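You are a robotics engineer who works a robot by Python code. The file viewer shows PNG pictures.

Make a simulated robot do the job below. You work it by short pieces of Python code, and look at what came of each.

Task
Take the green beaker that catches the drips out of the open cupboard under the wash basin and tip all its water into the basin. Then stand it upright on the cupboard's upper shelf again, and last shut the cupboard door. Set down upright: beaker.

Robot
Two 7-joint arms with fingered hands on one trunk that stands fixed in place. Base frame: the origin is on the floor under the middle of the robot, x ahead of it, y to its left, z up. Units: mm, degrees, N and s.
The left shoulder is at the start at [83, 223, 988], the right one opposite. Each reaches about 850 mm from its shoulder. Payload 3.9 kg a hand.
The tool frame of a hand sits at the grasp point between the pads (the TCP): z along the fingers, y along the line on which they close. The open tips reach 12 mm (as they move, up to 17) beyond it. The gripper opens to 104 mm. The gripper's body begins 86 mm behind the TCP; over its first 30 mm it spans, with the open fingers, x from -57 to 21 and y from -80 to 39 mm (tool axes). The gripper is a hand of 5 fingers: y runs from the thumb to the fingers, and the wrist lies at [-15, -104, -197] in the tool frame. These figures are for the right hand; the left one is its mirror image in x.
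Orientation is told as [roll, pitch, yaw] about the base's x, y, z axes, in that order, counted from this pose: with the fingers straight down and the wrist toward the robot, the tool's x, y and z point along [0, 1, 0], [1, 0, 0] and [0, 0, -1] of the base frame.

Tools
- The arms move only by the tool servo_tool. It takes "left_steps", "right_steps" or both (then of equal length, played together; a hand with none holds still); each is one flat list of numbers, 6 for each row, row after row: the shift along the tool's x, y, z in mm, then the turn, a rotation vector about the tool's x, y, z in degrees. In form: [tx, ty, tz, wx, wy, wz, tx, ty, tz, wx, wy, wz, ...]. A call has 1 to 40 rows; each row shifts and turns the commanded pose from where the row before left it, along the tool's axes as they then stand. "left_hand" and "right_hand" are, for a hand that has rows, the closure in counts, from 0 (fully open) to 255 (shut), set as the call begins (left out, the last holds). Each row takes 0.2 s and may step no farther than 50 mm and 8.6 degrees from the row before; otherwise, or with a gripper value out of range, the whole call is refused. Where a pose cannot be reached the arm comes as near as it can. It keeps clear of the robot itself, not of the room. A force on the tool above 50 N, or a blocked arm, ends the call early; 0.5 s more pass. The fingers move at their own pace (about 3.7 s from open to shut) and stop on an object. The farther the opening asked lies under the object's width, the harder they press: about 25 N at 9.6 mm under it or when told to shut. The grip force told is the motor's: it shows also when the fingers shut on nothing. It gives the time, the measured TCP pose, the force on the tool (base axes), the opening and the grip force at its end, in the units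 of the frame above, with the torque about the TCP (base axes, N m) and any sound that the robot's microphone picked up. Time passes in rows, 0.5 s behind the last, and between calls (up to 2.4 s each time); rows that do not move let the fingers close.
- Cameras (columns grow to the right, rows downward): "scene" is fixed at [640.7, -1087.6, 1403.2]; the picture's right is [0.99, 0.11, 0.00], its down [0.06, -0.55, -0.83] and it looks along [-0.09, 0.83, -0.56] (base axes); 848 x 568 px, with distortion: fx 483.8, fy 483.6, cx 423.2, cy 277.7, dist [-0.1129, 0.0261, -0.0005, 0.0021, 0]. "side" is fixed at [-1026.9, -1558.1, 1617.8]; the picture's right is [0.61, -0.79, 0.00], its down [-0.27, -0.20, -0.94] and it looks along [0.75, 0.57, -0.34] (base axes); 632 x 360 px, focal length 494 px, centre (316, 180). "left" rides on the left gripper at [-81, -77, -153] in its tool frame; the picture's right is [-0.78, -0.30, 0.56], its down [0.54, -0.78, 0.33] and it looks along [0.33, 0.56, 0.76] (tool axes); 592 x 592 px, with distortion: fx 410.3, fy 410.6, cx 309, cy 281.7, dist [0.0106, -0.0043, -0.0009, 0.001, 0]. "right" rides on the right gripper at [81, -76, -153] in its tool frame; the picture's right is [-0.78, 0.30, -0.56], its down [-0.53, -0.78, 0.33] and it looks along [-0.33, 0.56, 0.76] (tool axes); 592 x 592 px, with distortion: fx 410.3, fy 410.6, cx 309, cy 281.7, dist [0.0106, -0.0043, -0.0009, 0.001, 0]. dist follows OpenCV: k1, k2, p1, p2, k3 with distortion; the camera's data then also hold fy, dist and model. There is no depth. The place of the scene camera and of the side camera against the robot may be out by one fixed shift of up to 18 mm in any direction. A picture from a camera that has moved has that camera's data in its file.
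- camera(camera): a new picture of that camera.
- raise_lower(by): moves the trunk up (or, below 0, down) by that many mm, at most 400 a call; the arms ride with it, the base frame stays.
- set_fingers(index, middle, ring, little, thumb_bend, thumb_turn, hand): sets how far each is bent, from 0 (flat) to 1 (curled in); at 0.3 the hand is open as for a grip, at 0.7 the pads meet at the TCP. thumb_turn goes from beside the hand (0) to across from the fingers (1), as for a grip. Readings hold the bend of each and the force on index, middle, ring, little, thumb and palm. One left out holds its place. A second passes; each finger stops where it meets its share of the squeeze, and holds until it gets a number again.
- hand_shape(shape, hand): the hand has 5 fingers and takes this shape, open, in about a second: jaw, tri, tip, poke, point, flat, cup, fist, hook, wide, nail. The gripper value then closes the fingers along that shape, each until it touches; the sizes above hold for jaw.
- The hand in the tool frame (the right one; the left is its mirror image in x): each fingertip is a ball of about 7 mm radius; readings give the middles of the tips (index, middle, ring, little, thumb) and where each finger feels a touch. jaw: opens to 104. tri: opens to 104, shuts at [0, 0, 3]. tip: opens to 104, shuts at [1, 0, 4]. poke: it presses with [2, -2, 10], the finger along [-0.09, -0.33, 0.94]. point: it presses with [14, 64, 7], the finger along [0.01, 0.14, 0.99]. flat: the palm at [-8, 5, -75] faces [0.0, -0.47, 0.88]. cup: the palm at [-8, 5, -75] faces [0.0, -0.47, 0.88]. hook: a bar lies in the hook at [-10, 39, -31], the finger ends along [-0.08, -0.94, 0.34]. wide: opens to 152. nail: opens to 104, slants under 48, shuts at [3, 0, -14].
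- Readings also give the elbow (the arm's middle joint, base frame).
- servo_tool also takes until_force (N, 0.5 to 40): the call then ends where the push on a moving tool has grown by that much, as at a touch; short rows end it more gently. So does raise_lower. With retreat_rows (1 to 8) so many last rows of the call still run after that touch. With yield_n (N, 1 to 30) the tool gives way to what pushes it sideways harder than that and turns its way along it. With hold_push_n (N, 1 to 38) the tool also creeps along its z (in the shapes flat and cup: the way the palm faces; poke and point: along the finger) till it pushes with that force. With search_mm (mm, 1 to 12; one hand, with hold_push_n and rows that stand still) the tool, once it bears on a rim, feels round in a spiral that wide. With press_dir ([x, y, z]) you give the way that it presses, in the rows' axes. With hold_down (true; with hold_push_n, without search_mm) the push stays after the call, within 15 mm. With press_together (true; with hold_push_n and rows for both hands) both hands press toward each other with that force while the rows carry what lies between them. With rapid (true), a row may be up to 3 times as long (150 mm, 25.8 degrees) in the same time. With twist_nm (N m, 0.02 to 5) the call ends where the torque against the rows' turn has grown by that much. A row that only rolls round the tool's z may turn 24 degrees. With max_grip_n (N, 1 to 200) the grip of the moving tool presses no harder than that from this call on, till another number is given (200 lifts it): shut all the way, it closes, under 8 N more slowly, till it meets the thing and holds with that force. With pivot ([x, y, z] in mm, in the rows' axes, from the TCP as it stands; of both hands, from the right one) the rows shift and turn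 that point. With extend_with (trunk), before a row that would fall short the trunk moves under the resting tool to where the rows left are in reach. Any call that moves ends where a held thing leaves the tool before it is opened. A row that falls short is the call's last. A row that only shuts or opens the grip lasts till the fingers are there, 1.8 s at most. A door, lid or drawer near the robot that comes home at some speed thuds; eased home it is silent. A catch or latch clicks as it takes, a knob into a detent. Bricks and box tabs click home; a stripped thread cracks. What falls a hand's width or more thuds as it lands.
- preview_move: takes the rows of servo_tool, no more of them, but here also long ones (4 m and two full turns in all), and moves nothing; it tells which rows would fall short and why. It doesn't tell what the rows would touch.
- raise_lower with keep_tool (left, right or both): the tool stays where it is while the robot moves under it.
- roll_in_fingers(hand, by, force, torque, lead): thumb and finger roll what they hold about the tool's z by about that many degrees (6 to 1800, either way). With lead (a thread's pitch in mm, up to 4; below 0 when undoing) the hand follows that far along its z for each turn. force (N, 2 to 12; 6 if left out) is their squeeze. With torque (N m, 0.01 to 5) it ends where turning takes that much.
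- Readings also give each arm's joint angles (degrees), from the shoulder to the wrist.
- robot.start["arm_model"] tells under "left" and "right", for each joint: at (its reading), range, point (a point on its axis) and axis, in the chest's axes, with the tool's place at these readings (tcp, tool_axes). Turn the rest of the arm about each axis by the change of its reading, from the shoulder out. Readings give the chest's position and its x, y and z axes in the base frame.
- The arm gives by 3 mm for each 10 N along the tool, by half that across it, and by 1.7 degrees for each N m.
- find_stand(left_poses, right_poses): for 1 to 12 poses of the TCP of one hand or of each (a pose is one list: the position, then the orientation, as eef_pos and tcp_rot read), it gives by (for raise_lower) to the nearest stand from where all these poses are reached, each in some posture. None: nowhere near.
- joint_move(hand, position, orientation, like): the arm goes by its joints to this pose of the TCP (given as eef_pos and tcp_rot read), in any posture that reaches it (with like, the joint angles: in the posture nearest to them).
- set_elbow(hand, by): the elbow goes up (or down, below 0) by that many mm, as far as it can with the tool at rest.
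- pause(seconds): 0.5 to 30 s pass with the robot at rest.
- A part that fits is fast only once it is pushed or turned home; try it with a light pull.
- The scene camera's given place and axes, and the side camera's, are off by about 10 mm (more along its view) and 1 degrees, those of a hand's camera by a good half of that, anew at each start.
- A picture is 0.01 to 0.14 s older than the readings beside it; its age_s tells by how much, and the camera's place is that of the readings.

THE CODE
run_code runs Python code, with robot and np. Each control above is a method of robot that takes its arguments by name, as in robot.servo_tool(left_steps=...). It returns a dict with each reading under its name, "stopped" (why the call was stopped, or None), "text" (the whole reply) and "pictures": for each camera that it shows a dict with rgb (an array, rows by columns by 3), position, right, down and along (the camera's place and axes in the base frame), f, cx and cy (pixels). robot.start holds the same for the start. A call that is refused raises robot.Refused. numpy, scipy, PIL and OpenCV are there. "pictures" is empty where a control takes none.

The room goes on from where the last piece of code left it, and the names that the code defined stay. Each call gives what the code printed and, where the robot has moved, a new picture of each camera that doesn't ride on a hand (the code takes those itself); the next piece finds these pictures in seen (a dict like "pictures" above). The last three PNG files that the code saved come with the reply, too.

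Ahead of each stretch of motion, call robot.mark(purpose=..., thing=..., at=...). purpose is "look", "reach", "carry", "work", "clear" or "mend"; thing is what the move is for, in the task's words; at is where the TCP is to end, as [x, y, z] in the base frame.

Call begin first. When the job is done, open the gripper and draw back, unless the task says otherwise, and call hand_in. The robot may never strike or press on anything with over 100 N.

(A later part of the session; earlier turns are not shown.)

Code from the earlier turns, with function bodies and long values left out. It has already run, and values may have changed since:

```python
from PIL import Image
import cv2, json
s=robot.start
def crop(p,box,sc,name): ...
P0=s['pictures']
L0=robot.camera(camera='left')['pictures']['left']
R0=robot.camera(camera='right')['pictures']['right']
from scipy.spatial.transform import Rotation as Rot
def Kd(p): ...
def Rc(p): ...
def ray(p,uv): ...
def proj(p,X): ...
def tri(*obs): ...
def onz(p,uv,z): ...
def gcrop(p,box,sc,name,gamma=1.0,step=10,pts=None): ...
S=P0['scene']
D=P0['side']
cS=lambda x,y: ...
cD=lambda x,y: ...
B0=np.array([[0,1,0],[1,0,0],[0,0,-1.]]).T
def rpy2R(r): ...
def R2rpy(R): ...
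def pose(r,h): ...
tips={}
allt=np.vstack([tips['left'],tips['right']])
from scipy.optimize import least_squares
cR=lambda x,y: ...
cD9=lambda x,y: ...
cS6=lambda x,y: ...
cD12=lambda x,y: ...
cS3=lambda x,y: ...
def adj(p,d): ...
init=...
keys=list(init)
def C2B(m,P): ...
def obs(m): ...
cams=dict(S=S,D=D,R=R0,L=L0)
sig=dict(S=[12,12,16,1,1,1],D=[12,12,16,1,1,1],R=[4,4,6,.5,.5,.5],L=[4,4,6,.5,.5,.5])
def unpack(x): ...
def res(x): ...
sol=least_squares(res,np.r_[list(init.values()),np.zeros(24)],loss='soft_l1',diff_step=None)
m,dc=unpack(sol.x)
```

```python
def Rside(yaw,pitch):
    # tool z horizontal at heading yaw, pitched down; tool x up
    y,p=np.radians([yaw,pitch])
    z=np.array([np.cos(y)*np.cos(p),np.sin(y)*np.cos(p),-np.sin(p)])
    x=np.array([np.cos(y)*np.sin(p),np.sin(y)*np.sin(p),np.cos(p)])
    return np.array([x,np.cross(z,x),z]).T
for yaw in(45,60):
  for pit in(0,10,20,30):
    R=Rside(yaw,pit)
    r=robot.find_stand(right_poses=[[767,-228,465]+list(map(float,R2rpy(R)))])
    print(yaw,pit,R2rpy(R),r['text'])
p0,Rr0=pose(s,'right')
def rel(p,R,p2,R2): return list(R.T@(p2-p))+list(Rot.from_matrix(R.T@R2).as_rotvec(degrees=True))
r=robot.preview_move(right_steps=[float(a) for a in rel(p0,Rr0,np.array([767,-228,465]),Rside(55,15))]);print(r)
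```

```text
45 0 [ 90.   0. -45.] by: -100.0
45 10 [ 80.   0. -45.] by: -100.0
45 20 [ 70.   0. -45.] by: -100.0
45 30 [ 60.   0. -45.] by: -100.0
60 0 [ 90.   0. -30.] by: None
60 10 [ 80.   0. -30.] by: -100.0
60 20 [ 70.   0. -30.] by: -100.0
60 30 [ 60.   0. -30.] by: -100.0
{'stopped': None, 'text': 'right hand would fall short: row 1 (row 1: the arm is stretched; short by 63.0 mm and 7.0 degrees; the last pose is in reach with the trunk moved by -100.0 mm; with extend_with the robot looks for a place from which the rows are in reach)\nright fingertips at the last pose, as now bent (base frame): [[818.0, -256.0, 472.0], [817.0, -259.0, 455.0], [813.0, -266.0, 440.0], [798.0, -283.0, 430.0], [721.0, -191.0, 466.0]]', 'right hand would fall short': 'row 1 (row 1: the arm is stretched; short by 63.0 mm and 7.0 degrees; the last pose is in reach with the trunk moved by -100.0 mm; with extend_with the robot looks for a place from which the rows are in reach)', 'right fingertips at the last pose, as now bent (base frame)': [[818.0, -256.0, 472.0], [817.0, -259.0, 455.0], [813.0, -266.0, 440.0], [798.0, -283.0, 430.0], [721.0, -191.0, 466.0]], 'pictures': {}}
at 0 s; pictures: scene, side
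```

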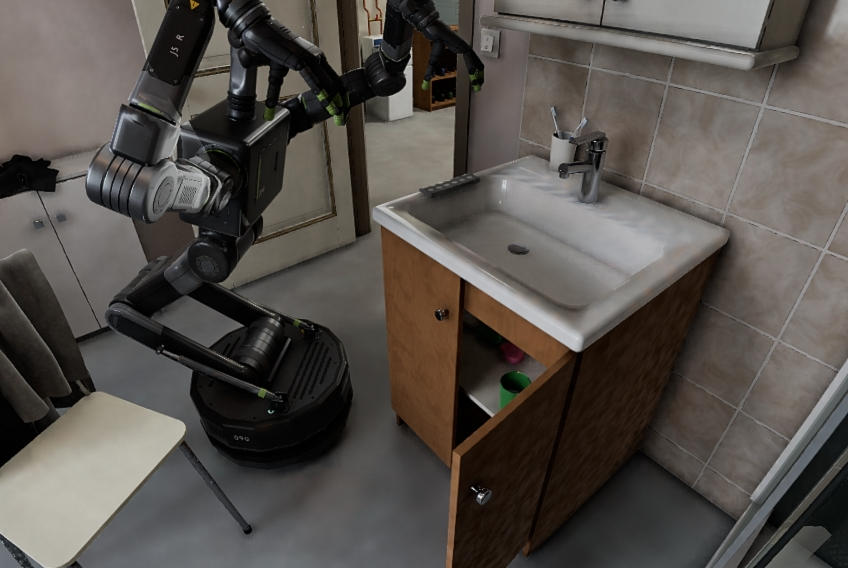

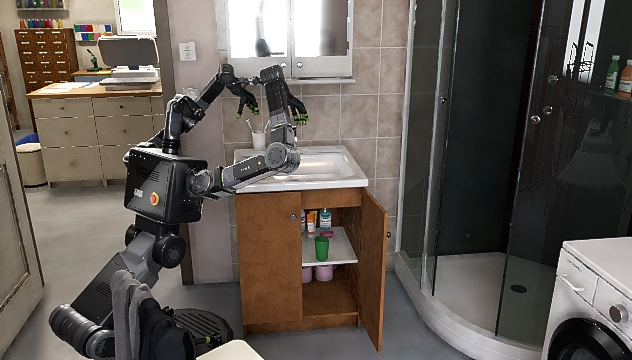

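```python
cc={c:adj(cams[c],dc[c]) for c in cams}
def B2C(m,X):
    c,s_=np.cos(np.radians(m['yaw'])),np.sin(np.radians(m['yaw']))
    return (np.asarray(X,float)-np.array([m['x0'],m['y0'],0]))@np.array([[c,s_,0],[-s_,c,0],[0,0,1]]).T
X,e=tri((cc['S'],cS(880,385)),(cc['D'],cD(738,297)),(cc['R'],(320,188)));print('FR',B2C(m,X),e)
zt=X[2]
for n,uv in dict(FL=cS3(75,292),BL=cS3(545,137),BR=cS3(1135,360),inFL=cS3(150,300),inBL=cS3(460,200),inBR=cS3(945,405),inFR=cS3(690,600),tap=cS3(715,268),cup=cS3(635,180)).items():
    print(n,B2C(m,onz(cc['S'],uv,zt)))
X,e=tri((cc['S'],cS3(662,92)),(cc['L'],(319,111)));print('lever',B2C(m,X),e)
X,e=tri((cc['S'],cS(612,448)),(cc['D'],cD9(378,570)));print('soap',B2C(m,X),e)
X,e=tri((cc['S'],(750,62)),(cc['D'],(355,81)));print('mirror shelf FR',B2C(m,X),e)
AM=s['arm_model']
def fk(q,h,r):
    a=AM[h];R=np.eye(3);t=np.zeros(3);pts=[]
    for i in range(7):
        p=np.array(a['point'][i]);ax=np.array(a['axis'][i]);ax/=np.linalg.norm(ax)
        pts.append(R@p+t)
        Ri=Rot.from_rotvec(ax*(q[i]-a['at'][i]),degrees=True).as_matrix()
        t=t+R@(p-Ri@p);R=R@Ri
    C=np.array(r['chest axes']).T;c=np.array(r['chest position'])
    return C@(R@np.array(a['tcp'])+t)+c,C@R@np.array(a['tool_axes']).T,np.array(pts)@C.T+c
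def ik(p,R,q0,r,h='right',wq=.02):
    rg=np.array(AM[h]['range'])
    def f(q):
        a,b,_=fk(q,h,r);return np.r_[a-p,Rot.from_matrix(b@R.T).as_rotvec(degrees=True)*4,(q-q0)*wq]
    so=least_squares(f,np.clip(q0,rg[:,0]+.1,rg[:,1]-.1),bounds=(rg[:,0],rg[:,1]));return so.x,np.linalg.norm(so.fun[:6])
low=dict(s);low['chest position']=[46.9,-2.7,878]
from scipy.spatial.transform import Slerp
def seg(p,R,p2,R2,n):
    sl=Slerp([0,1],Rot.from_matrix([R,R2]));return [(p+(p2-p)*t,sl(t).as_matrix()) for t in np.linspace(0,1,n+1)[1:]]
Rg=Rside(50,15)
W=[(p0-[0,0,120],Rr0),(C2B(m,(125,-60,490)),Rg),(C2B(m,(110,108,458)),Rg),(C2B(m,(125,-110,500)),Rg),(C2B(m,(125,-110,960)),Rg),(C2B(m,(100,170,960)),Rg)]
ax=np.array([np.cos(np.radians(25)),np.sin(np.radians(25)),0])
W+= [(C2B(m,(90,170,940)),Rot.from_rotvec(-ax*130,degrees=True).as_matrix()@Rg)]
q=np.array(s['right_joint angles'])
for a,b in zip(W,W[1:]):
    for p,R in seg(*a,*b,5):
        q,e=ik(p,R,q,low);pts=fk(q,'right',low)[2]
        print(B2C(m,p),q,round(e,1),'elb',B2C(m,pts[3]),'wr',B2C(m,pts[5]))
    print()
rows=[]
for a,b in zip(W,W[1:]): rows+=rel(*a,*b)
print(robot.preview_move(right_steps=[float(x) for x in rows])['text'])
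```

```text
FR [308.8  -8.8 845.3] [2.6, 2.4, 3.1]
FL [-310.8   -6.7  845.3]
BL [-307.7  578.1  845.3]
BR [306.2 581.8 845.3]
inFL [-259.2   32.7  845.3]
inBL [-245.4  384.   845.3]
inBR [243.6 389.7 845.3]
inFR [263.3  48.1 845.3]
tap [ -4.8 449.7 845.3]
cup [-174.4  557.   845.3]
lever [  -2.2  325.1 1027.6] [0.1, 0.1]
soap [113.7  75.2 571. ] [34.5, 34.5]
mirror shelf FR [ 315.9  335.7 1245.4] [2.7, 2.7]
[ -30.2 -230.8  943.1] [153.4  81.2 -90.3 112.   98.5 -91.1  45.5] 0.0 elb [-111.8 -578.6  920.9] wr [ -83.4 -353.8 1122.2]
[   8.6 -188.1  829.8] [ 141.8   92.3 -103.3  119.8   87.6  -61.1   55. ] 0.0 elb [-133.6 -611.4  868.6] wr [ -42.5 -345.   980.9]
[  47.4 -145.4  716.6] [ 127.1   90.7 -119.   115.6   68.3  -25.    75.2] 0.0 elb [-128.  -605.1  864.7] wr [  -8.8 -328.3  832.5]
[  86.2 -102.7  603.3] [ 112.3   72.  -135.8   98.5  118.6   20.7   41.1] 0.0 elb [ -72.8 -519.9  869.4] wr [  18.1 -301.6  679.9]
[125. -60. 490.] [  84.3   48.7 -130.8   66.4  108.2   44.9   77.3] 0.0 elb [ -57.9 -404.   776.9] wr [  39.2 -263.3  526.6]

[122.  -26.4 483.6] [  83.2   43.9 -129.4   62.5  111.1   43.5   76.1] 0.0 elb [ -60.9 -378.2  765.9] wr [  36.2 -229.7  520.2]
[119.    7.2 477.2] [  81.9   38.8 -128.2   57.6  113.3   41.9   75.7] 0.0 elb [ -66.9 -351.4  754.1] wr [  33.2 -196.1  513.8]
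[116.   40.8 470.8] [  80.4   33.2 -127.1   51.3  114.7   40.    76.4] 0.0 elb [ -76.8 -323.2  741.1] wr [  30.2 -162.5  507.4]
[113.   74.4 464.4] [  78.7   27.  -126.5   43.   114.9   37.6   78.8] 0.0 elb [ -91.9 -293.2  726.2] wr [  27.2 -128.9  501. ]
[110. 108. 458.] [  76.1   19.2 -127.1   30.9  112.8   34.6   84.9] 0.0 elb [-116.6 -259.3  707.2] wr [ 24.2 -95.3 494.6]

[113.   64.4 466.4] [  79.4   28.9 -127.    46.1  115.5   38.6   77.5] 0.0 elb [ -86.3 -302.3  731.6] wr [  27.2 -138.9  503. ]
[116.   20.8 474.8] [  81.5   36.7 -128.    55.8  114.6   41.4   75.3] 0.0 elb [ -70.  -340.4  749.9] wr [  30.2 -182.5  511.4]
[119.  -22.8 483.2] [  83.3   43.5 -129.5   62.9  112.    43.6   75.2] 0.0 elb [ -61.  -376.1  765.7] wr [  33.2 -226.1  519.8]
[122.  -66.4 491.6] [  84.8   49.9 -131.2   68.1  108.3   45.4   76.6] 0.0 elb [ -57.4 -410.   780.1] wr [  36.2 -269.7  528.2]
[ 125. -110.  500.] [  86.2   55.8 -133.2   71.8  103.7   46.9   79. ] 0.0 elb [ -58.  -441.9  793.3] wr [  39.2 -313.3  536.6]

[ 125. -110.  592.] [ 100.6   67.7 -131.9   87.8  105.    34.6   70.2] 0.0 elb [ -64.8 -498.   845.2] wr [  39.2 -313.3  628.6]
[ 125. -110.  684.] [ 115.    77.1 -129.8   98.1  114.1   19.7   57.8] 0.0 elb [ -85.2 -544.8  871.6] wr [  39.2 -313.4  720.5]
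[ 125. -110.  776.] [ 146.1   79.9 -147.   103.5  148.5    9.1   27.2] 0.1 elb [-100.7 -567.3  901. ] wr [  39.3 -313.4  812.4]
[ 125. -110.  868.] [ 155.9   78.5 -147.   100.   164.     1.4   15.4] 25.7 elb [-103.1 -567.3  917.1] wr [  57.  -312.8  878.7]
[ 125. -110.  960.] [ 170.    76.2 -142.8   99.7   88.7  -21.9   96.7] 0.1 elb [-111.6 -570.8  943.4] wr [  39.3 -313.4  996.6]

[120. -54. 960.] [ 160.2   67.1 -137.7   97.6   74.3  -18.   116.6] 0.0 elb [ -97.3 -529.6  975.3] wr [  34.2 -257.3  996.6]
[115.   2. 960.] [ 150.3   59.4 -129.5   93.7   62.1  -18.9  131.6] 0.0 elb [ -82.5 -483.   987.8] wr [  29.1 -201.3  996.6]
[110.  58. 960.] [ 143.1   51.3 -123.8   87.9   55.6  -20.3  140.1] 0.0 elb [ -73.1 -432.4  994.7] wr [  24.1 -145.3  996.6]
[105. 114. 960.] [ 138.1   42.5 -120.6   80.2   53.6  -21.   144.2] 0.0 elb [ -71.5 -378.5  999.1] wr [ 19.1 -89.3 996.6]
[100. 170. 960.] [ 134.4   32.9 -119.7   70.1   55.9  -20.2  144.5] 0.0 elb [ -79.2 -321.7 1000.7] wr [ 14.1 -33.3 996.6]

[ 98. 170. 956.] [ 132.6   33.6 -117.1   73.8   29.9  -25.8  142.4] 0.0 elb [ -75.5 -322.2  992.4] wr [ -1.8 -28.3 983.4]
[ 96. 170. 952.] [ 131.5   33.7 -117.6   76.8    8.6  -30.   137.1] 0.0 elb [ -73.6 -321.2  987.4] wr [-12.5 -25.2 964.6]
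[ 94. 170. 948.] [ 131.    33.5 -120.3   78.6  -10.7  -32.9  130.5] 0.0 elb [ -72.9 -319.5  984.6] wr [-16.2 -24.6 943.3]
[ 92. 170. 944.] [ 131.2   32.9 -124.5   79.   -28.7  -34.9  123.6] 0.0 elb [ -73.4 -317.1  984.5] wr [-12.6 -26.6 923. ]
[ 90. 170. 940.] [ 132.    31.9 -130.1   78.2  -45.5  -36.2  116.6] 0.0 elb [ -75.8 -313.5  988.3] wr [ -2.9 -30.8 906.9]

every row is in reach
right fingertips at the last pose, as now bent (base frame): [[814.0, -116.0, 1098.0], [817.0, -128.0, 1110.0], [814.0, -140.0, 1123.0], [796.0, -151.0, 1135.0], [798.0, -203.0, 1021.0]]
at 0 s; pictures: scene, side
```

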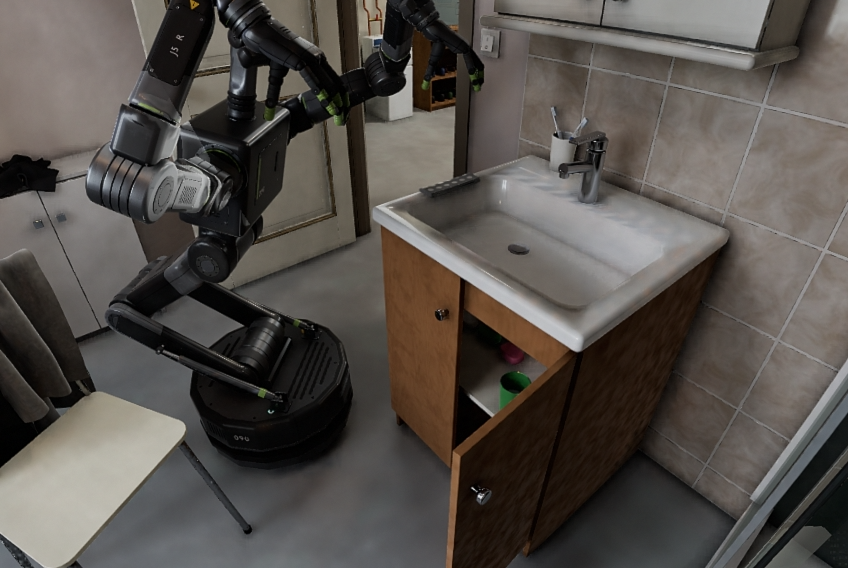

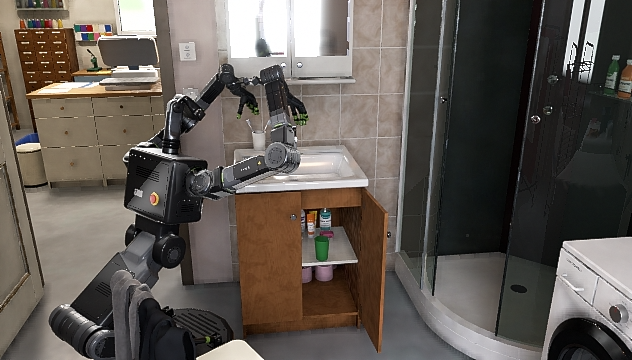

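```python
def rows_of(p,R,poses):
    out=[]
    for p2,R2 in poses:
        out+=rel(p,R,p2,R2);p,R=p2,R2
    return [float(x) for x in out]
def path(W,step=35,rot=6,blend=40,ramp=3):
    # waypoints -> rounded, eased list of poses
    P=[W[0][0]];Q=[W[0][1]]
    for a,b in zip(W,W[1:]):
        L=max(np.linalg.norm(b[0]-a[0]),np.degrees(Rot.from_matrix(a[1].T@b[1]).magnitude())*step/rot)
        for p,R in seg(*a,*b,max(2,int(L))):P.append(p);Q.append(R)
    P=np.array(P);q=Rot.from_matrix(np.array(Q)).as_quat()
    for i in range(1,len(q)):
        if q[i]@q[i-1]<0:q[i]*=-1
    N=len(P);P2=P.copy();q2=q.copy()
    for i in range(N):
        k=min(blend,i,N-1-i);P2[i]=P[i-k:i+k+1].mean(0);q2[i]=q[i-k:i+k+1].mean(0)
    Rs=Rot.from_quat(q2)
    d=np.maximum(np.linalg.norm(np.diff(P2,axis=0),axis=1)/step,np.degrees((Rs[:-1].inv()*Rs[1:]).magnitude())/rot)+1e-9
    sN=np.r_[0,np.cumsum(d)];n=1
    while True:
        i=np.arange(n);v=np.minimum(1,np.minimum(i+1,n-i)/(ramp+1))
        if v.sum()>=sN[-1]:break
        n+=1
    t=np.minimum(np.cumsum(v)/v.sum()*sN[-1],sN[-1]);sl=Slerp(sN,Rs)
    return [(np.array([np.interp(x,sN,P2[:,j]) for j in range(3)]),sl(x).as_matrix()) for x in t]
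def show(r,h='right'):
    p,R=pose(r,h)
    print('t',r['time_s'],'stopped',r['stopped'],'| cup frame',B2C(m,p))
    for k,v in r.items():
        if k.startswith(h) or not(k.startswith(('left','right')) or k in('text','pictures','stopped','time_s')):print(' ',k,v)
def go(Wp,step=35,rot=6,blend=40,ramp=3,start=None,dry=False,**kw):
    global last
    p,R=start if start is not None else pose(last,'right')
    ps=path([(p,R)]+Wp,step,rot,blend,ramp);rows=rows_of(p,R,ps)
    pv=robot.preview_move(right_steps=rows);print(len(ps),'rows;',pv['text'].split('\n')[0])
    if dry or 'every row' not in pv['text']: return None
    last=robot.servo_tool(right_steps=rows,**kw);show(last);return last
print('chair',[onz(cc['S'],uv,450) for uv in[(186,425),(95,392),(55,566)]],tri((cc['S'],(27,252)),(cc['D'],(120,272))))
pre=C2B(m,(120,-70,490))
robot.mark(purpose='reach',thing='green beaker',at=[float(x) for x in C2B(m,(110,108,458))])
last=robot.raise_lower(by=-118);show(last);print(last['left_eef_pos'])
if last['stopped'] is None:
    go([(pre,Rg)],step=45,rot=7)
    R1=robot.camera(camera='right')['pictures']['right']
    ring=lambda c,r:np.array([c+r*np.array([np.cos(t),np.sin(t),0]) for t in np.linspace(0,2*np.pi,24,endpoint=False)])
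    mp=np.vstack([ring(C2B(m,(m['bu'],m['bv'],m['bz'])),36),ring(C2B(m,(m['bu'],m['bv'],m['sz'])),30),C2B(m,[(u,m['sv'],m['sz']) for u in np.linspace(0,m['su'],10)]),C2B(m,[(0,0,z) for z in np.linspace(m['zb'],m['zt'],20)])])
    gcrop(adj(R1,dc['R']),(0,0,592,592),2,'a.png',.7,50,mp)
```

```text
chair [array([ -18.3, -411.1,  450. ]), array([-323.3, -346.3,  450. ]), array([-116.3, -772.5,  450. ])] (array([-351.1, -305.9,  858.4]), [0.5, 0.5])
t 2.0 stopped None | cup frame [  -2.5 -206.3  953. ]
  right_eef_pos [471.5, -361.0, 953.0]
  right_tcp_rot [0.0, 13.2, 0.1]
  right_force [0.3, -0.2, -0.4]
  right_torque [-0.05, 0.0, 0.0]
  right_gripper_width 103.4
  right_grip_force 0.0
  right_shape jaw
  right_bend [0.3, 0.3, 0.3, 0.3, 0.3, 0.97]
  right_finger forces [0.1, 0.0, 0.1, 0.0, 0.1, 0.1]
  right_fingertips [[5.8, 57.8, 2.7], [-10.9, 59.2, 4.3], [-27.9, 58.9, -0.5], [-42.8, 56.7, -18.9], [0.0, -58.1, 1.6]]
  right_joint angles [170.1, 64.6, -86.6, 95.3, 104.7, -115.5, 34.2]
  right_elbow [248.6, -509.3, 953.6]
  trunk travel left (down, up) [-3.0, 388.0]
  chest position [117.4, -1.7, 850.1]
  chest axes [[0.8634, 0.0007, -0.5045], [0.0, 1.0, 0.0014], [0.5045, -0.0012, 0.8634]]
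  the right hand was carried 93.0 mm aside 
[572.6, 56.8, 1013.4]
16 rows; right hand would fall short: row 12 (row 12: joint 7 at its end (1 is at the shoulder); short by 16.0 mm and 3.0 degrees; another posture of the arm reaches the last pose; with extend_with the robot looks for a place from which the rows are in reach)
at 2 s; pictures: scene, side, a.png
```

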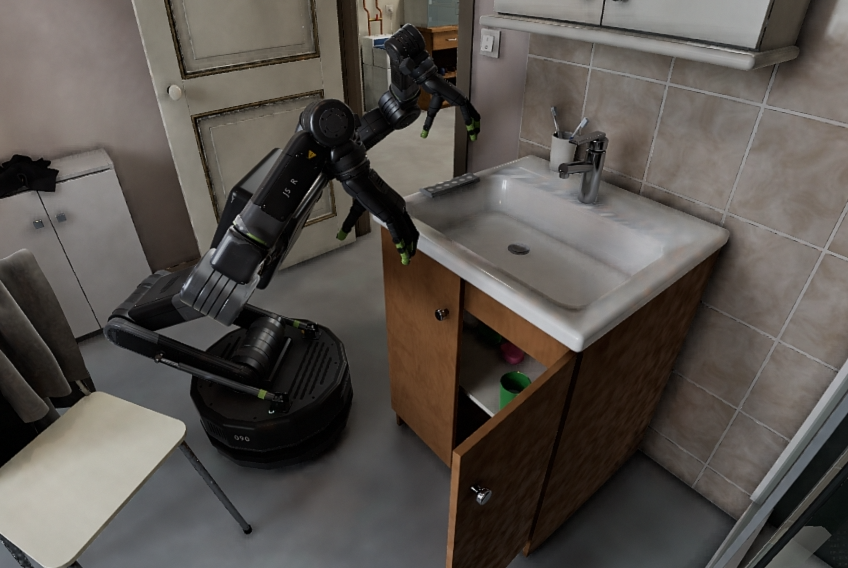

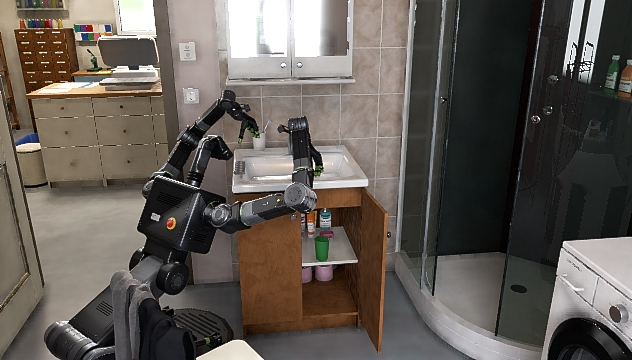

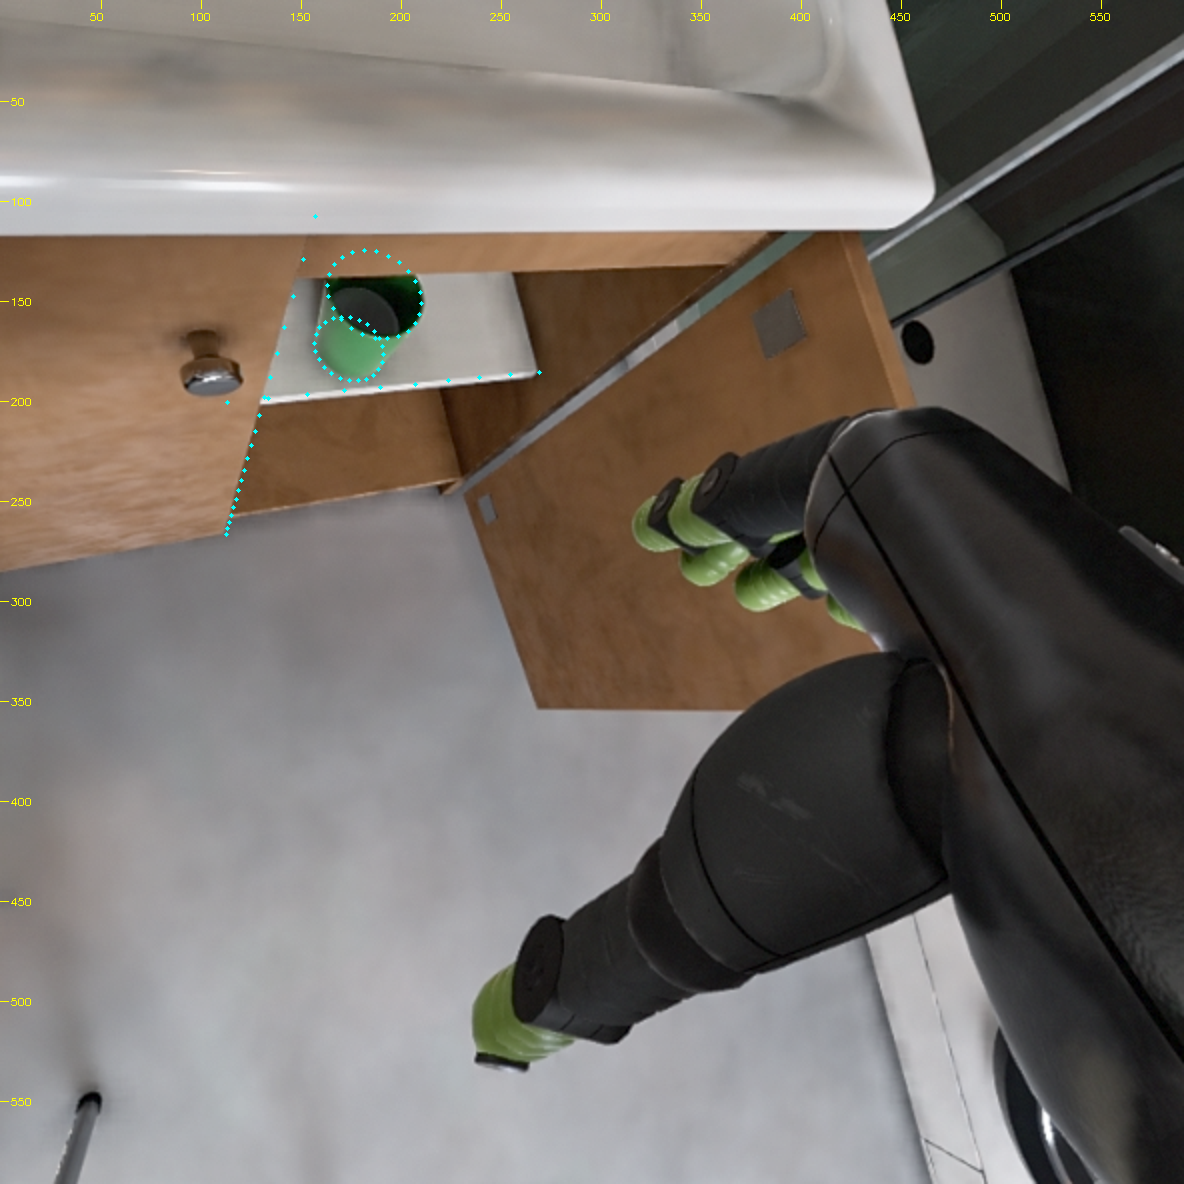

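```python
p1,Rr1=pose(last,'right');q1=np.array(last['right_joint angles'])
def sim(W,q,n=6,r=None):
    r=r or last
    for a,b in zip(W,W[1:]):
        for i,(p,R) in enumerate(seg(*a,*b,n*3)):
            q,e=ik(p,R,q,r);pts=fk(q,'right',r)[2]
            if i%3==2:print(B2C(m,p),q,round(e,1),'elb',B2C(m,pts[3]),'wr',B2C(m,pts[5]))
        print()
    return q
def pv(W):
    rows=[]
    for a,b in zip(W,W[1:]): rows+=rel(*a,*b)
    try: return robot.preview_move(right_steps=[float(x) for x in rows])['text'].split('\n')[0]
    except robot.Refused as e: return str(e)
sim([(p1,Rr1),(pre,Rg)],q1,10)
for yaw,pit in[(50,15),(55,10),(60,10),(60,0),(45,20),(45,30),(65,15)]:
    Rg_=Rside(yaw,pit)
    ax=np.array([np.cos(np.radians(yaw-30)),np.sin(np.radians(yaw-30)),0])
    W=[(p1,Rr1),(pre,Rg_),(C2B(m,(110,108,458)),Rg_),(C2B(m,(125,-90,500)),Rg_),(C2B(m,(125,-90,960)),Rg_),(C2B(m,(100,170,960)),Rg_),(C2B(m,(90,170,940)),Rot.from_rotvec(-ax*130,degrees=True).as_matrix()@Rg_)]
    print(yaw,pit,pv(W))
```

```text
[   9.8 -192.7  906.7] [ 165.2   72.4  -87.9  102.3  103.2 -104.6   39.2] 0.0 elb [ -50.2 -494.2  915.4] wr [ -15.6 -269.1 1115.4]
[  22.  -179.1  860.4] [160.5  79.8 -90.2 108.7 100.9 -92.9  43.6] 0.0 elb [ -57.7 -519.8  881.6] wr [  -2.  -280.1 1058.6]
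[  34.3 -165.4  814.1] [155.6  86.5 -93.8 113.8  97.8 -79.8  47.4] 0.0 elb [ -71.  -543.1  853.4] wr [   9.4 -289.5  998.6]
[  46.5 -151.8  767.8] [150.4  91.9 -99.  117.3  93.7 -65.2  51.1] 0.0 elb [ -86.3 -561.9  833.1] wr [  18.5 -296.8  935.9]
[  58.8 -138.2  721.5] [ 145.2   95.2 -105.7  118.8   88.7  -49.    55.5] 0.0 elb [ -98.2 -573.8  821.9] wr [  25.5 -301.4  870.8]
[  71.  -124.5  675.2] [ 139.8   95.7 -113.6  118.    81.9  -31.4   62.5] 0.0 elb [-100.6 -576.   819. ] wr [  30.5 -303.1  803.8]
[  83.3 -110.9  628.9] [ 135.3   92.5 -123.1  114.7   62.7  -12.9   83.9] 0.0 elb [ -89.2 -564.7  821.5] wr [  33.6 -301.3  735.3]
[ 95.5 -97.3 582.6] [ 48.4  84.8 -45.8 108.8 -24.5  -7.3 172. ] 0.2 elb [ -76.1 -547.1  793.9] wr [  35.  -295.7  666. ]
[107.8 -83.6 536.3] [ 28.8  67.1 -22.7 100.4 -33.   -4.3 171. ] 0.0 elb [-103.1 -537.1  696.2] wr [  35.1 -286.6  596.1]
[120. -70. 490.] [ 27.1  47.1 -12.2  89.4 -38.6   4.  164.7] 0.0 elb [-152.1 -499.3  604.6] wr [  34.1 -273.3  526.5]

50 15 right hand would fall short: row 1 (row 1: joint 7 at its end (1 is at the shoulder); short by 111.0 mm and 20.0 degrees; another posture of the arm reaches the last pose; with extend_with the robot looks for a place from which the rows are in reach)
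55 10 right hand would fall short: row 1, 4, 5, 6 (row 1: the arm can't take that pose from this posture; short by 135.0 mm and 24.0 degrees; another posture of the arm reaches the last pose; with extend_with the robot looks for a place from which the rows are in reach)
60 10 right hand would fall short: row 1 (row 1: joint 5 at its end (1 is at the shoulder); short by 131.0 mm and 23.0 degrees; another posture of the arm reaches the last pose; with extend_with the robot looks for a place from which the rows are in reach)
60 0 right hand would fall short: row 1, 2, 3, 4 (row 1: joint 3, 5 at its end (1 is at the shoulder); short by 154.0 mm and 30.0 degrees; another posture of the arm reaches the last pose; with extend_with the robot looks for a place from which the rows are in reach)
45 20 every row is in reach
45 30 every row is in reach
65 15 right hand would fall short: row 1 (row 1: joint 5 at its end (1 is at the shoulder); short by 107.0 mm and 17.0 degrees; another posture of the arm reaches the last pose; with extend_with the robot looks for a place from which the rows are in reach)
at 2 s; pictures: scene, side
```

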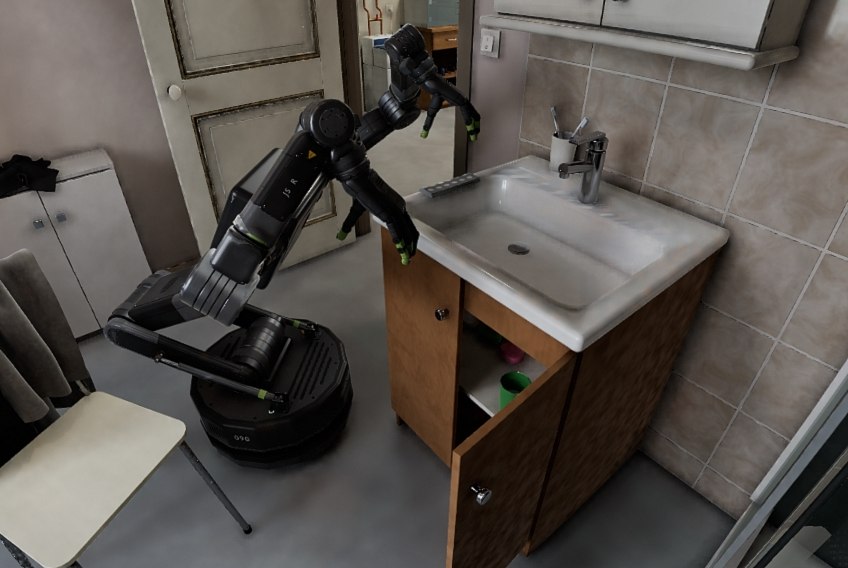

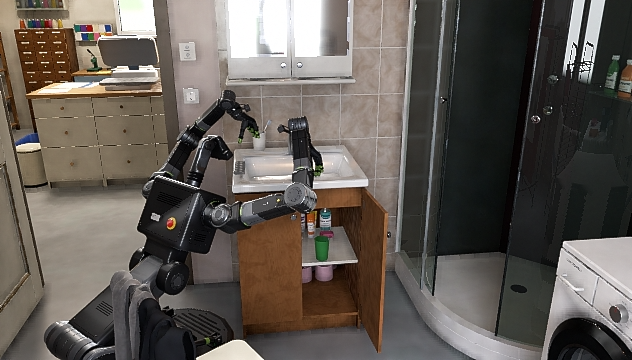

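```python
rg=np.array(AM['right']['range'])
def elbow_at(p,R,phi,r):
    pts=fk(AM['right']['at'],'right',r)[2];Sh=pts[1]
    w=p+R@np.array([-14.6,-104.4,-197.3]);d=w-Sh;n=d/np.linalg.norm(d)
    out=np.cross(n,[0,0,1]);out/=np.linalg.norm(out);up=np.cross(out,n)
    return Sh,n,out,up
def swivel(q,r):
    p,R,pts=fk(q,'right',r);Sh,n,out,up=elbow_at(p,R,0,r);e=pts[3]-Sh
    return np.degrees(np.arctan2(e@up,e@out))
def ikphi(p,R,phi,q0,r):
    Sh,n,out,up=elbow_at(p,R,0,r)
    def f(q):
        a,b,pts=fk(q,'right',r);e=pts[3]-Sh
        return np.r_[a-p,Rot.from_matrix(b@R.T).as_rotvec(degrees=True)*4,3*(np.degrees(np.arctan2(e@up,e@out))-phi)]
    so=least_squares(f,q0,method='lm',max_nfev=400);q=so.x.copy()
    if q[5]>0:q[4]+=180;q[6]+=180;q[5]*=-1
    return (q+180)%360-180,np.linalg.norm(so.fun)
def pourR(R,head,ang):
    ax=np.array([np.cos(np.radians(head)),np.sin(np.radians(head)),0]);return Rot.from_rotvec(-ax*ang,degrees=True).as_matrix()@R
for yaw,pit in[(58,12),(45,20)]:
  Rg_=Rside(yaw,pit);print('==',yaw,pit)
  for n,P,R in[('grasp',(110,108,458),Rg_),('pre',(120,-70,490),Rg_),('mid',(120,-80,720),Rg_),('top',(120,-80,950),Rg_),('over',(100,160,950),Rg_),('pour',(90,160,950),pourR(Rg_,yaw-30,130))]:
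    for phi in(30,0,-30,-60):
        q,e=ikphi(C2B(m,P),R,phi,np.array([90+phi,50,-90-phi,80,0,-30,100.]),last)
        print(n,phi,q,round(e,1),B2C(m,fk(q,'right',last)[2][3]))
print(swivel(q1,last))
```

```text
== 58 12
grasp 30 [  94.2   37.7 -116.8   60.6  -77.2  -37.9 -105.3] 0.0 [ -26.  -298.6  705.1]
grasp 0 [  75.9   39.7  -78.9   60.7 -102.9  -22.3 -105.3] 0.0 [ -53.2 -337.6  649.3]
grasp -30 [  60.2   32.6  -43.2   60.7 -166.8  -10.6  -65.8] 0.0 [-100.2 -344.1  593.5]
grasp -60 [ 52.6  19.9 -13.4  60.7 112.  -18.7  -8.9] 0.0 [-154.4 -316.4  552.6]
pre 30 [  81.9   67.   -99.8   81.3 -101.   -36.9  -97.5] 0.0 [ -38.1 -464.5  738.2]
pre 0 [  41.8   60.2  -40.    81.3 -143.7  -19.6  -74.6] 0.0 [ -93.4 -497.8  664.2]
pre -30 [ 29.8  43.   -6.9  81.4 136.5 -21.  -14.1] 0.0 [-155.6 -480.8  590. ]
pre -60 [ 31.5  24.4  15.7  81.4  98.  -39.1   4.3] 0.0 [-208.1 -417.8  535.7]
mid 30 [-174.3   74.1  176.2  108.4  -85.9  -22.2  -95.7] 0.0 [ -63.4 -520.7  903.6]
mid 0 [ 22.8  82.4  -2.2 108.4 109.8  -3.4  52.4] 0.0 [ -85.4 -556.   784.9]
mid -30 [ 28.4  59.1  11.4 108.4  83.1 -28.4  62.7] 0.0 [-114.5 -526.6  666. ]
mid -60 [ 38.6  36.7  22.8 108.4  72.8 -53.1  54.7] 0.0 [-143.  -440.2  578.9]
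top 30 [-145.6   54.3  171.8  104.4 -142.   -13.1  -13.3] 0.0 [-131.9 -522.1 1021.2]
top 0 [ 31.7 103.1  14.1 104.4 114.6 -21.2  75.1] 0.0 [ -87.8 -549.1  910.5]
top -30 [-73.1 105.4 -41.7 -89.8 -83.3 -45.6  73.6] 0.0 [ -50.6 -513.3  799.8]
top -60 [ -91.1  124.3   -2.7  -89.8 -103.1  -67.5   72.1] 0.0 [ -30.3 -424.1  718.7]
over 30 [ 165.2   40.5 -134.3   86.1   46.8  -10.   161. ] 0.0 [ -47.4 -342.6 1004.2]
over 0 [140.   48.6 -93.6  86.1  62.  -28.1 122.8] 0.0 [  -7.5 -345.9  908.8]
over -30 [113.2  42.6 -51.4  86.1  55.2 -46.4 104.6] 0.0 [  -0.1 -306.6  813.3]
over -60 [ 99.3  26.6 -20.6  86.1  43.7 -62.6  87.8] 0.0 [ -27.3 -235.3  743.3]
pour 30 [ 162.9   40.9 -132.6   95.6  -30.   -28.3  104.1] 0.0 [ -42.3 -339.9  995.8]
pour 0 [134.8  49.1 -91.3  95.6   0.4 -21.7  49.9] 0.0 [  -3.3 -344.5  889.1]
pour -30 [106.2  41.7 -49.3  95.7  30.3 -28.5  -3.9] 0.0 [  -3.5 -305.1  782.4]
pour -60 [ 91.8  24.1 -20.1  95.7  38.3 -41.9 -37. ] 0.0 [ -42.7 -232.3  704.5]
== 45 20
grasp 30 [ 100.7   37.6 -122.3   73.9  -37.7  -43.4 -139.8] 0.0 [ -17.5 -290.3  731.2]
grasp 0 [  78.9   41.5  -83.7   74.   -42.4  -31.2 -163.4] 0.0 [ -45.  -340.8  662.4]
grasp -30 [ 59.1  34.2 -46.7  74.  -34.3 -19.1 161.8] 0.0 [-100.7 -354.4  593.5]
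grasp -60 [ 48.8  19.5 -17.4  74.    7.1 -13.9  94.6] 0.0 [-169.8 -327.5  543. ]
pre 30 [  91.7   69.  -110.4   95.3  -58.6  -38.4 -137.2] 0.0 [ -32.4 -466.2  761. ]
pre 0 [  39.6   63.2  -40.8   95.3  -54.7  -18.8 -163.5] 0.0 [ -93.6 -510.1  676.5]
pre -30 [25.1 43.7 -7.5 95.3 25.9 -9.9 94.7] 0.0 [-167.7 -496.8  591.8]
pre -60 [ 26.3  22.5  13.2  95.3  59.2 -27.2  40. ] 0.0 [-234.8 -429.7  529.8]
mid 30 [-168.3   70.4  173.8  119.1  -24.5  -26.3 -153.1] 0.0 [ -69.  -517.7  927.4]
mid 0 [ 22.   84.7   0.4 119.1  20.5 -25.2 142.8] 0.0 [ -83.2 -556.1  798.9]
mid -30 [ 29.4  60.   10.1 119.1  43.2 -40.3 100.3] 0.0 [-110.8 -526.1  670.3]
mid -60 [ 39.   36.   19.9 119.1  45.8 -59.3  75.4] 0.0 [-144.4 -435.4  576.1]
top 30 [-142.4   50.9  176.1  111.2   81.4  -10.4  126.1] 0.0 [-149.6 -522.2 1037.6]
top 0 [ 29.6 105.6  21.9 111.2  77.  -35.6 114. ] 0.0 [ -89.5 -544.4  926.4]
top -30 [ 118.    72.5  131.   -96.6 -107.5  -57.5   95.4] 0.0 [ -42.1 -501.4  815.2]
top -60 [ 84.1  53.8   1.9 111.2  56.4 -82.8  91.2] 0.0 [ -20.1 -404.6  733.8]
over 30 [ 166.8   37.  -129.7   89.    57.3  -32.3  152. ] 0.0 [ -57.6 -328.9 1019.5]
over 0 [142.   44.1 -91.   89.   51.2 -50.1 132.8] 0.0 [ -11.7 -323.4  923.5]
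over -30 [116.7  37.6 -51.9  89.   40.  -65.7 114.9] 0.0 [  -3.7 -277.8  827.3]
over -60 [102.8  21.5 -22.5  89.   25.2 -77.5  95.6] 0.0 [ -36.  -204.4  756.9]
pour 30 [ 157.7   35.4 -126.2   99.8   -7.1  -53.    74.9] 0.0 [ -41.6 -301.4  990.4]
pour 0 [130.7  42.1 -88.5  99.8  -6.6 -50.   44.6] 0.0 [  -3.5 -302.9  878.8]
pour -30 [104.4  34.4 -51.3  99.9  -4.2 -47.7  13.2] 0.0 [ -12.7 -265.7  767.3]
pour -60 [ 89.5  17.  -24.2  99.9  -0.4 -46.8 -19.3] 0.0 [ -66.6 -199.9  685.8]
-24.80623616583557
at 2 s; pictures: none, as the robot has not moved
```

```python
Rg=Rside(60,14)
zh=np.array([np.cos(np.radians(60)),np.sin(np.radians(60)),0])
bk=C2B(m,(m['bu'],m['bv'],458))
for back,z,phi in[(150,490,-50),(170,500,-55)]:
    pre=bk-zh*back;pre[2]=z
    qp,e=ikphi(pre,Rg,phi,np.array([31,28,12,81,105,-35,0.]),last);print(B2C(m,pre),qp,e)
    for t in np.linspace(0,1,11):
        q=q1+(qp-q1)*t;p,R,pts=fk(q,'right',last)
        print(round(t,1),B2C(m,p),'finger',B2C(m,p+R@[0,70,10]),'thumb',B2C(m,p+R@[0,-65,10]),'cam',B2C(m,p+R@[81,-76,-153]),'wr',B2C(m,pts[5]),'elb',B2C(m,pts[3]))
W=[(pre,Rg),(bk+zh*10,Rg),(C2B(m,(140,-80,500)),Rg),(C2B(m,(140,-80,950)),Rg),(C2B(m,(100,160,950)),Rg),(C2B(m,(90,160,940)),pourR(Rg,30,130))]
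sim(W,qp,4)
```

```text
[150.2 -47.  490. ] [ 39.1  32.7   3.2  72.4 108.3 -34.6   0.1] 5.764079361118138e-13
0.0 [  -6.6 -207.1  955.5] finger [  39.6 -160.1  929.8] thumb [ -52.5 -253.9  960.6] cam [ -92.1 -178.1 1121.6] wr [ -35.9 -257.9 1171.4] elb [ -50.7 -467.9  953.4]
0.1 [  -2.2 -145.2  936.6] finger [ 35.  -89.9 913.2] thumb [ -40.5 -198.6  939.5] cam [ -80.7 -143.5 1108.6] wr [ -10.6 -217.9 1148. ] elb [ -32.3 -436.3  939. ]
0.2 [ -2.2 -86.6 912.9] finger [ 25.8 -24.7 893.4] thumb [ -33.3 -144.6  912.4] cam [ -65.2 -113.2 1089.2] wr [  16.6 -181.5 1114.6] elb [ -16.  -406.2  913.8]
0.3 [ -3.9 -33.9 886.3] finger [ 16.4  32.5 872.6] thumb [-29.7 -94.1 881. ] cam [ -44.7  -88.3 1062.7] wr [  44.9 -150.7 1070.7] elb [  -4.2 -379.8  878.5]
0.4 [ -3.1  10.9 857.6] finger [ 12.7  79.5 851.3] thumb [-27.  -49.4 846.8] cam [ -19.2  -69.7 1027.8] wr [  73.1 -127.4 1016.1] elb [   1.2 -359.4  834.8]
0.5 [  4.6  45.8 825.6] finger [ 20.5 114.7 827.1] thumb [-21.5 -12.4 809.6] cam [ 10.6 -58.6 983. ] wr [  99.5 -113.7  950.5] elb [  -1.5 -346.6  785. ]
0.6 [ 22.3  68.7 786.9] finger [ 43.4 135.7 795. ] thumb [-10.1  14.8 767.6] cam [ 42.3 -56.8 926.8] wr [ 121.4 -111.7  874.6] elb [ -13.5 -342.8  732.2]
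0.7 [ 50.8  76.2 736.8] finger [ 81.6 138.8 748.4] thumb [  9.2  29.2 717.2] cam [ 72.7 -66.6 858.8] wr [ 135.8 -123.8  790. ] elb [ -35.3 -348.5  680. ]
0.8 [ 86.9  63.4 670.8] finger [130.  118.4 681.5] thumb [ 35.   26.3 654.6] cam [ 97.3 -90.6 780. ] wr [ 139.3 -152.1  699.7] elb [ -66.9 -363.7  632. ]
0.9 [123.4  24.4 587.4] finger [178.8  67.9 592.9] thumb [ 62.9   0.4 577.6] cam [ 111.5 -131.5  693.7] wr [ 128.6 -198.3  608.6] elb [-107.5 -387.6  591.8]
1.0 [150.2 -47.  490. ] finger [215.2 -19.1 487.6] thumb [ 85.  -54.8 487.6] cam [ 111.1 -191.3  605.6] wr [ 101.2 -262.7  523.1] elb [-155.6 -418.7  562.8]
[155.5 -66.2 500. ] [ 38.1  30.8  10.4  73.6 102.4 -40.2   3. ] 2.8294003270406055e-13
0.0 [  -6.6 -207.1  955.5] finger [  39.6 -160.1  929.8] thumb [ -52.5 -253.9  960.6] cam [ -92.1 -178.1 1121.6] wr [ -35.9 -257.9 1171.4] elb [ -50.7 -467.9  953.4]
0.1 [  -2.5 -146.   938.8] finger [ 35.3 -90.9 915.8] thumb [ -41.1 -199.2  941.4] cam [ -82.7 -143.7 1110. ] wr [ -13.4 -218.4 1150.2] elb [ -32.1 -435.4  939.5]
0.2 [ -2.6 -88.1 917.1] finger [ 26.3 -26.4 898. ] thumb [ -34.2 -145.8  916.2] cam [ -68.9 -113.8 1092.3] wr [  11.9 -182.7 1119.3] elb [ -15.7 -404.2  914.3]
0.3 [ -4.2 -36.  892.3] finger [ 17.   30.1 878.9] thumb [-30.5 -96.  886.6] cam [ -49.4  -89.6 1067.9] wr [  39.4 -152.9 1078. ] elb [  -3.9 -376.9  878.5]
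0.4 [ -3.1   7.8 865.1] finger [ 13.5  76.3 859. ] thumb [-27.3 -52.3 854. ] cam [ -24.   -72.  1035.2] wr [  68.  -130.7 1025.8] elb [   1.4 -355.6  833.9]
0.5 [  5.3  41.4 834.4] finger [ 21.7 110.2 836. ] thumb [-21.  -16.7 818.1] cam [  6.8 -62.3 992.5] wr [  95.9 -118.3  962.2] elb [  -1.7 -342.3  782.9]
0.6 [ 24.2  62.5 796.7] finger [ 45.6 129.4 804.8] thumb [ -8.2   8.8 777.1] cam [ 40.6 -62.3 937.8] wr [ 120.3 -118.   887.4] elb [ -14.5 -338.3  728.8]
0.7 [ 54.1  67.7 747.1] finger [ 85.  130.3 758.7] thumb [ 12.5  20.8 727.3] cam [ 73.5 -74.3 870.4] wr [ 137.5 -132.3  803. ] elb [ -37.6 -344.3  675.4]
0.8 [ 91.6  52.1 681.1] finger [134.7 107.1 691.9] thumb [ 39.8  14.9 664.7] cam [ 100.7 -101.2  791.4] wr [ 143.4 -163.4  711.9] elb [ -70.8 -360.   626.5]
0.9 [128.9   9.4 597.4] finger [184.3  53.  603. ] thumb [ 68.5 -14.6 587.4] cam [ 116.7 -146.   704.3] wr [ 134.1 -213.1  619.5] elb [-113.5 -384.8  585.9]
1.0 [155.5 -66.2 500. ] finger [220.5 -38.3 497.6] thumb [ 90.3 -74.1 497.6] cam [ 116.4 -210.6  615.6] wr [ 106.5 -282.   533.1] elb [-163.9 -416.8  557.2]
[143.6 -22.9 489.5] [ 41.1  27.3   6.2  72.7  98.9 -36.3   3.8] 0.0 elb [-165.4 -391.9  550.4] wr [  94.6 -238.6  522.6]
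[131.7  20.5 479. ] [ 44.5  23.5   2.5  70.4  95.8 -32.9   3.7] 0.0 elb [-167.  -363.8  545.5] wr [  82.7 -195.2  512.1]
[119.8  63.9 468.5] [ 48.1  19.3  -0.4  66.6  93.5 -29.8   2.4] 0.0 elb [-169.1 -332.4  543.3] wr [  70.7 -151.8  501.6]
[107.8 107.3 458. ] [ 52.1  14.5  -2.2  61.2  92.6 -27.3  -1. ] 0.0 elb [-172.  -297.5  544.5] wr [  58.8 -108.4  491.1]

[115.9  60.5 468.5] [ 47.1  19.5  -0.4  68.1  93.2 -29.6   3.2] 0.0 elb [-172.1 -337.4  541.6] wr [  66.9 -155.3  501.6]
[123.9  13.7 479. ] [ 42.3  23.9   2.9  73.   95.5 -32.4   4.8] 0.0 elb [-173.4 -373.2  543.1] wr [  74.9 -202.1  512.1]
[132.  -33.2 489.5] [ 37.8  27.7   7.2  76.3  98.8 -35.8   4.9] 0.0 elb [-175.6 -405.2  547.6] wr [  82.9 -248.9  522.6]
[140. -80. 500.] [ 33.6  31.   12.2  78.1 102.6 -39.7   4. ] 0.0 elb [-178.3 -433.3  554.3] wr [  91.  -295.8  533.1]

[140.  -80.  612.5] [ 32.1  42.8  11.2  94.2  92.8 -36.2  31.5] 0.0 elb [-146.6 -476.8  594.3] wr [  91.  -295.8  645.6]
[140. -80. 725.] [ 37.1  53.6  12.4 102.6  85.6 -40.   54. ] 0.0 elb [-107.  -494.9  644.1] wr [  91.  -295.8  758.2]
[140.  -80.  837.5] [ 51.7  63.2   8.5 103.7  85.1 -47.4  68.2] 0.0 elb [ -66.9 -493.4  703.6] wr [  91.  -295.8  870.7]
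[140. -80. 950.] [ 81.2  64.7  -4.7  97.5  84.5 -60.8  75. ] 0.0 elb [ -29.9 -458.3  757.7] wr [  90.9 -295.7  983.2]

[130. -20. 950.] [ 89.5  56.9 -13.4  97.3  74.5 -61.2  80.8] 0.0 elb [ -15.4 -410.2  754.8] wr [  80.9 -235.7  983.2]
[120.  40. 950.] [ 95.3  48.8 -20.   95.1  65.6 -61.3  85. ] 0.0 elb [  -7.7 -359.9  755.6] wr [  70.9 -175.7  983.2]
[110. 100. 950.] [ 99.9  40.7 -25.4  90.7  57.9 -60.5  87.7] 0.0 elb [  -7.2 -309.5  760.3] wr [  60.9 -115.7  983.2]
[100. 160. 950.] [103.9  32.5 -29.8  84.1  51.5 -58.6  89.2] 0.0 elb [ -13.7 -260.2  768.9] wr [ 50.9 -55.7 983.2]

[ 97.5 160.  947.5] [106.   36.  -37.5  88.1  43.8 -51.7  70.1] 0.0 elb [  -8.2 -276.   779.9] wr [ 30.1 -51.  979.3]
[ 95. 160. 945.] [107.8  39.6 -45.6  92.   35.2 -43.1  52. ] 0.0 elb [  -4.  -293.1  789.2] wr [ 12.9 -47.1 965.4]
[ 92.5 160.  942.5] [110.1  43.3 -54.2  94.9  26.1 -33.1  34.3] 0.0 elb [  -0.8 -311.1  799.4] wr [  3.9 -45.4 945.2]
[ 90. 160. 940.] [113.8  46.8 -64.   96.1  16.6 -22.2  17.2] 0.0 elb [   1.2 -328.6  813.5] wr [  5.1 -46.4 924.2]
at 2 s; pictures: none, as the robot has not moved
```

```python
pre=bk-zh*150;pre[2]=485
rest=[(pre,Rg),(bk+zh*10,Rg),(C2B(m,(140,-80,500)),Rg),(C2B(m,(140,-80,950)),Rg),(C2B(m,(100,160,950)),Rg),(C2B(m,(90,160,940)),pourR(Rg,30,130))]
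for P in[(100,-130,720),(120,-120,640)]:
  for yaw,pit in[(60,14),(50,14),(45,5),(55,0)]:
    W=[(p1,Rr1),(C2B(m,P),Rside(yaw,pit))]+rest
    print(P,yaw,pit,pv(W)[:140])
sim([(p1,Rr1),(C2B(m,(100,-130,720)),Rside(50,14)),(pre,Rg)],q1,6)
```

```text
(100, -130, 720) 60 14 right hand would fall short: row 2, 3, 4, 5 (row 2: joint 3, 5 at its end (1 is at the shoulder); short by 224.0 mm and 0.0 degrees; another
(100, -130, 720) 50 14 right hand would fall short: row 2, 3, 4, 5 (row 2: joint 3, 7 at its end (1 is at the shoulder); short by 218.0 mm and 8.0 degrees; another
(100, -130, 720) 45 5 right hand would fall short: row 1, 2, 3, 4, 5 (row 1: joint 1, 3 at its end (1 is at the shoulder); short by 7.0 mm and 2.0 degrees; anothe
(100, -130, 720) 55 0 right hand would fall short: row 1, 2, 3, 4, 5 (row 1: joint 1, 3 at its end (1 is at the shoulder); short by 12.0 mm and 4.0 degrees; anoth
(120, -120, 640) 60 14 right hand would fall short: row 1, 2, 3, 4, 5 (row 1: joint 3, 5 at its end (1 is at the shoulder); short by 28.0 mm and 7.0 degrees; anoth
(120, -120, 640) 50 14 right hand would fall short: row 1, 2, 3, 4, 5 (row 1: joint 3 at its end (1 is at the shoulder); short by 27.0 mm and 7.0 degrees; another 
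(120, -120, 640) 45 5 right hand would fall short: row 1, 2, 3, 4, 5 (row 1: joint 3 at its end (1 is at the shoulder); short by 46.0 mm and 13.0 degrees; another
(120, -120, 640) 55 0 right hand would fall short: row 1, 2, 3, 4, 5 (row 1: joint 3, 5 at its end (1 is at the shoulder); short by 53.0 mm and 15.0 degrees; anot
[  14.6 -193.6  914.2] [ 165.6   74.5  -87.2  101.7  103.8 -102.2   41.4] 0.0 elb [ -53.3 -503.2  908. ] wr [  -9.4 -287.1 1116. ]
[  31.7 -180.9  875.3] [161.1  84.5 -89.4 108.5 102.3 -87.1  48.1] 0.0 elb [ -68.4 -538.2  865.2] wr [   6.4 -313.2 1054. ]
[  48.8 -168.2  836.5] [156.7  93.8 -94.2 114.5  99.5 -69.6  54.3] 0.0 elb [ -93.1 -569.   829.1] wr [  16.  -332.7  984.5]
[  65.8 -155.4  797.7] [ 152.3  101.1 -102.   119.    94.7  -49.6   61.3] 0.0 elb [-119.5 -591.5  804.4] wr [  19.8 -343.7  909.5]
[  82.9 -142.7  758.8] [ 148.5  104.8 -112.9  121.1   84.4  -27.6   73.6] 0.0 elb [-135.5 -602.4  793.3] wr [  18.8 -344.4  831.6]
[ 100. -130.  720.] [ 170.   109.8 -143.9  120.2   53.   -14.8  103.1] 0.0 elb [-140.5 -594.4  744.8] wr [  14.2 -333.9  753.2]

[ 108.4 -116.2  680.8] [ 160.9  100.2 -147.   115.3  -12.8   -6.1  172. ] 5.0 elb [-113.  -583.7  787.7] wr [  27.6 -323.9  720. ]
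[ 116.7 -102.3  641.7] [ 157.2   95.4 -147.   112.7  -10.9   -5.5  172. ] 31.2 elb [ -97.7 -572.1  805.9] wr [  37.3 -317.1  713.1]
[125.1 -88.5 602.5] [-66.   94.6  72.1 105.8  -7.4  -5.  172. ] 51.3 elb [ -63.9 -534.9  820.3] wr [  61.1 -286.3  700.3]
[133.5 -74.6 563.3] [-66.  100.   69.1 100.1  -7.   -3.4 172. ] 66.5 elb [ -47.1 -509.9  816.1] wr [  76.2 -268.7  680.1]
[141.9 -60.8 524.2] [-66.  105.6  66.   94.   -5.8  -1.7 172. ] 82.2 elb [ -32.1 -482.2  811.8] wr [  90.6 -250.   660.4]
[150.2 -47.  485. ] [-66.  131.2  24.5  71.4 101.2  56.2  91. ] 0.1 elb [  -1.1 -351.6  789.4] wr [ 101.2 -262.7  518.3]
at 2 s; pictures: scene, side
```

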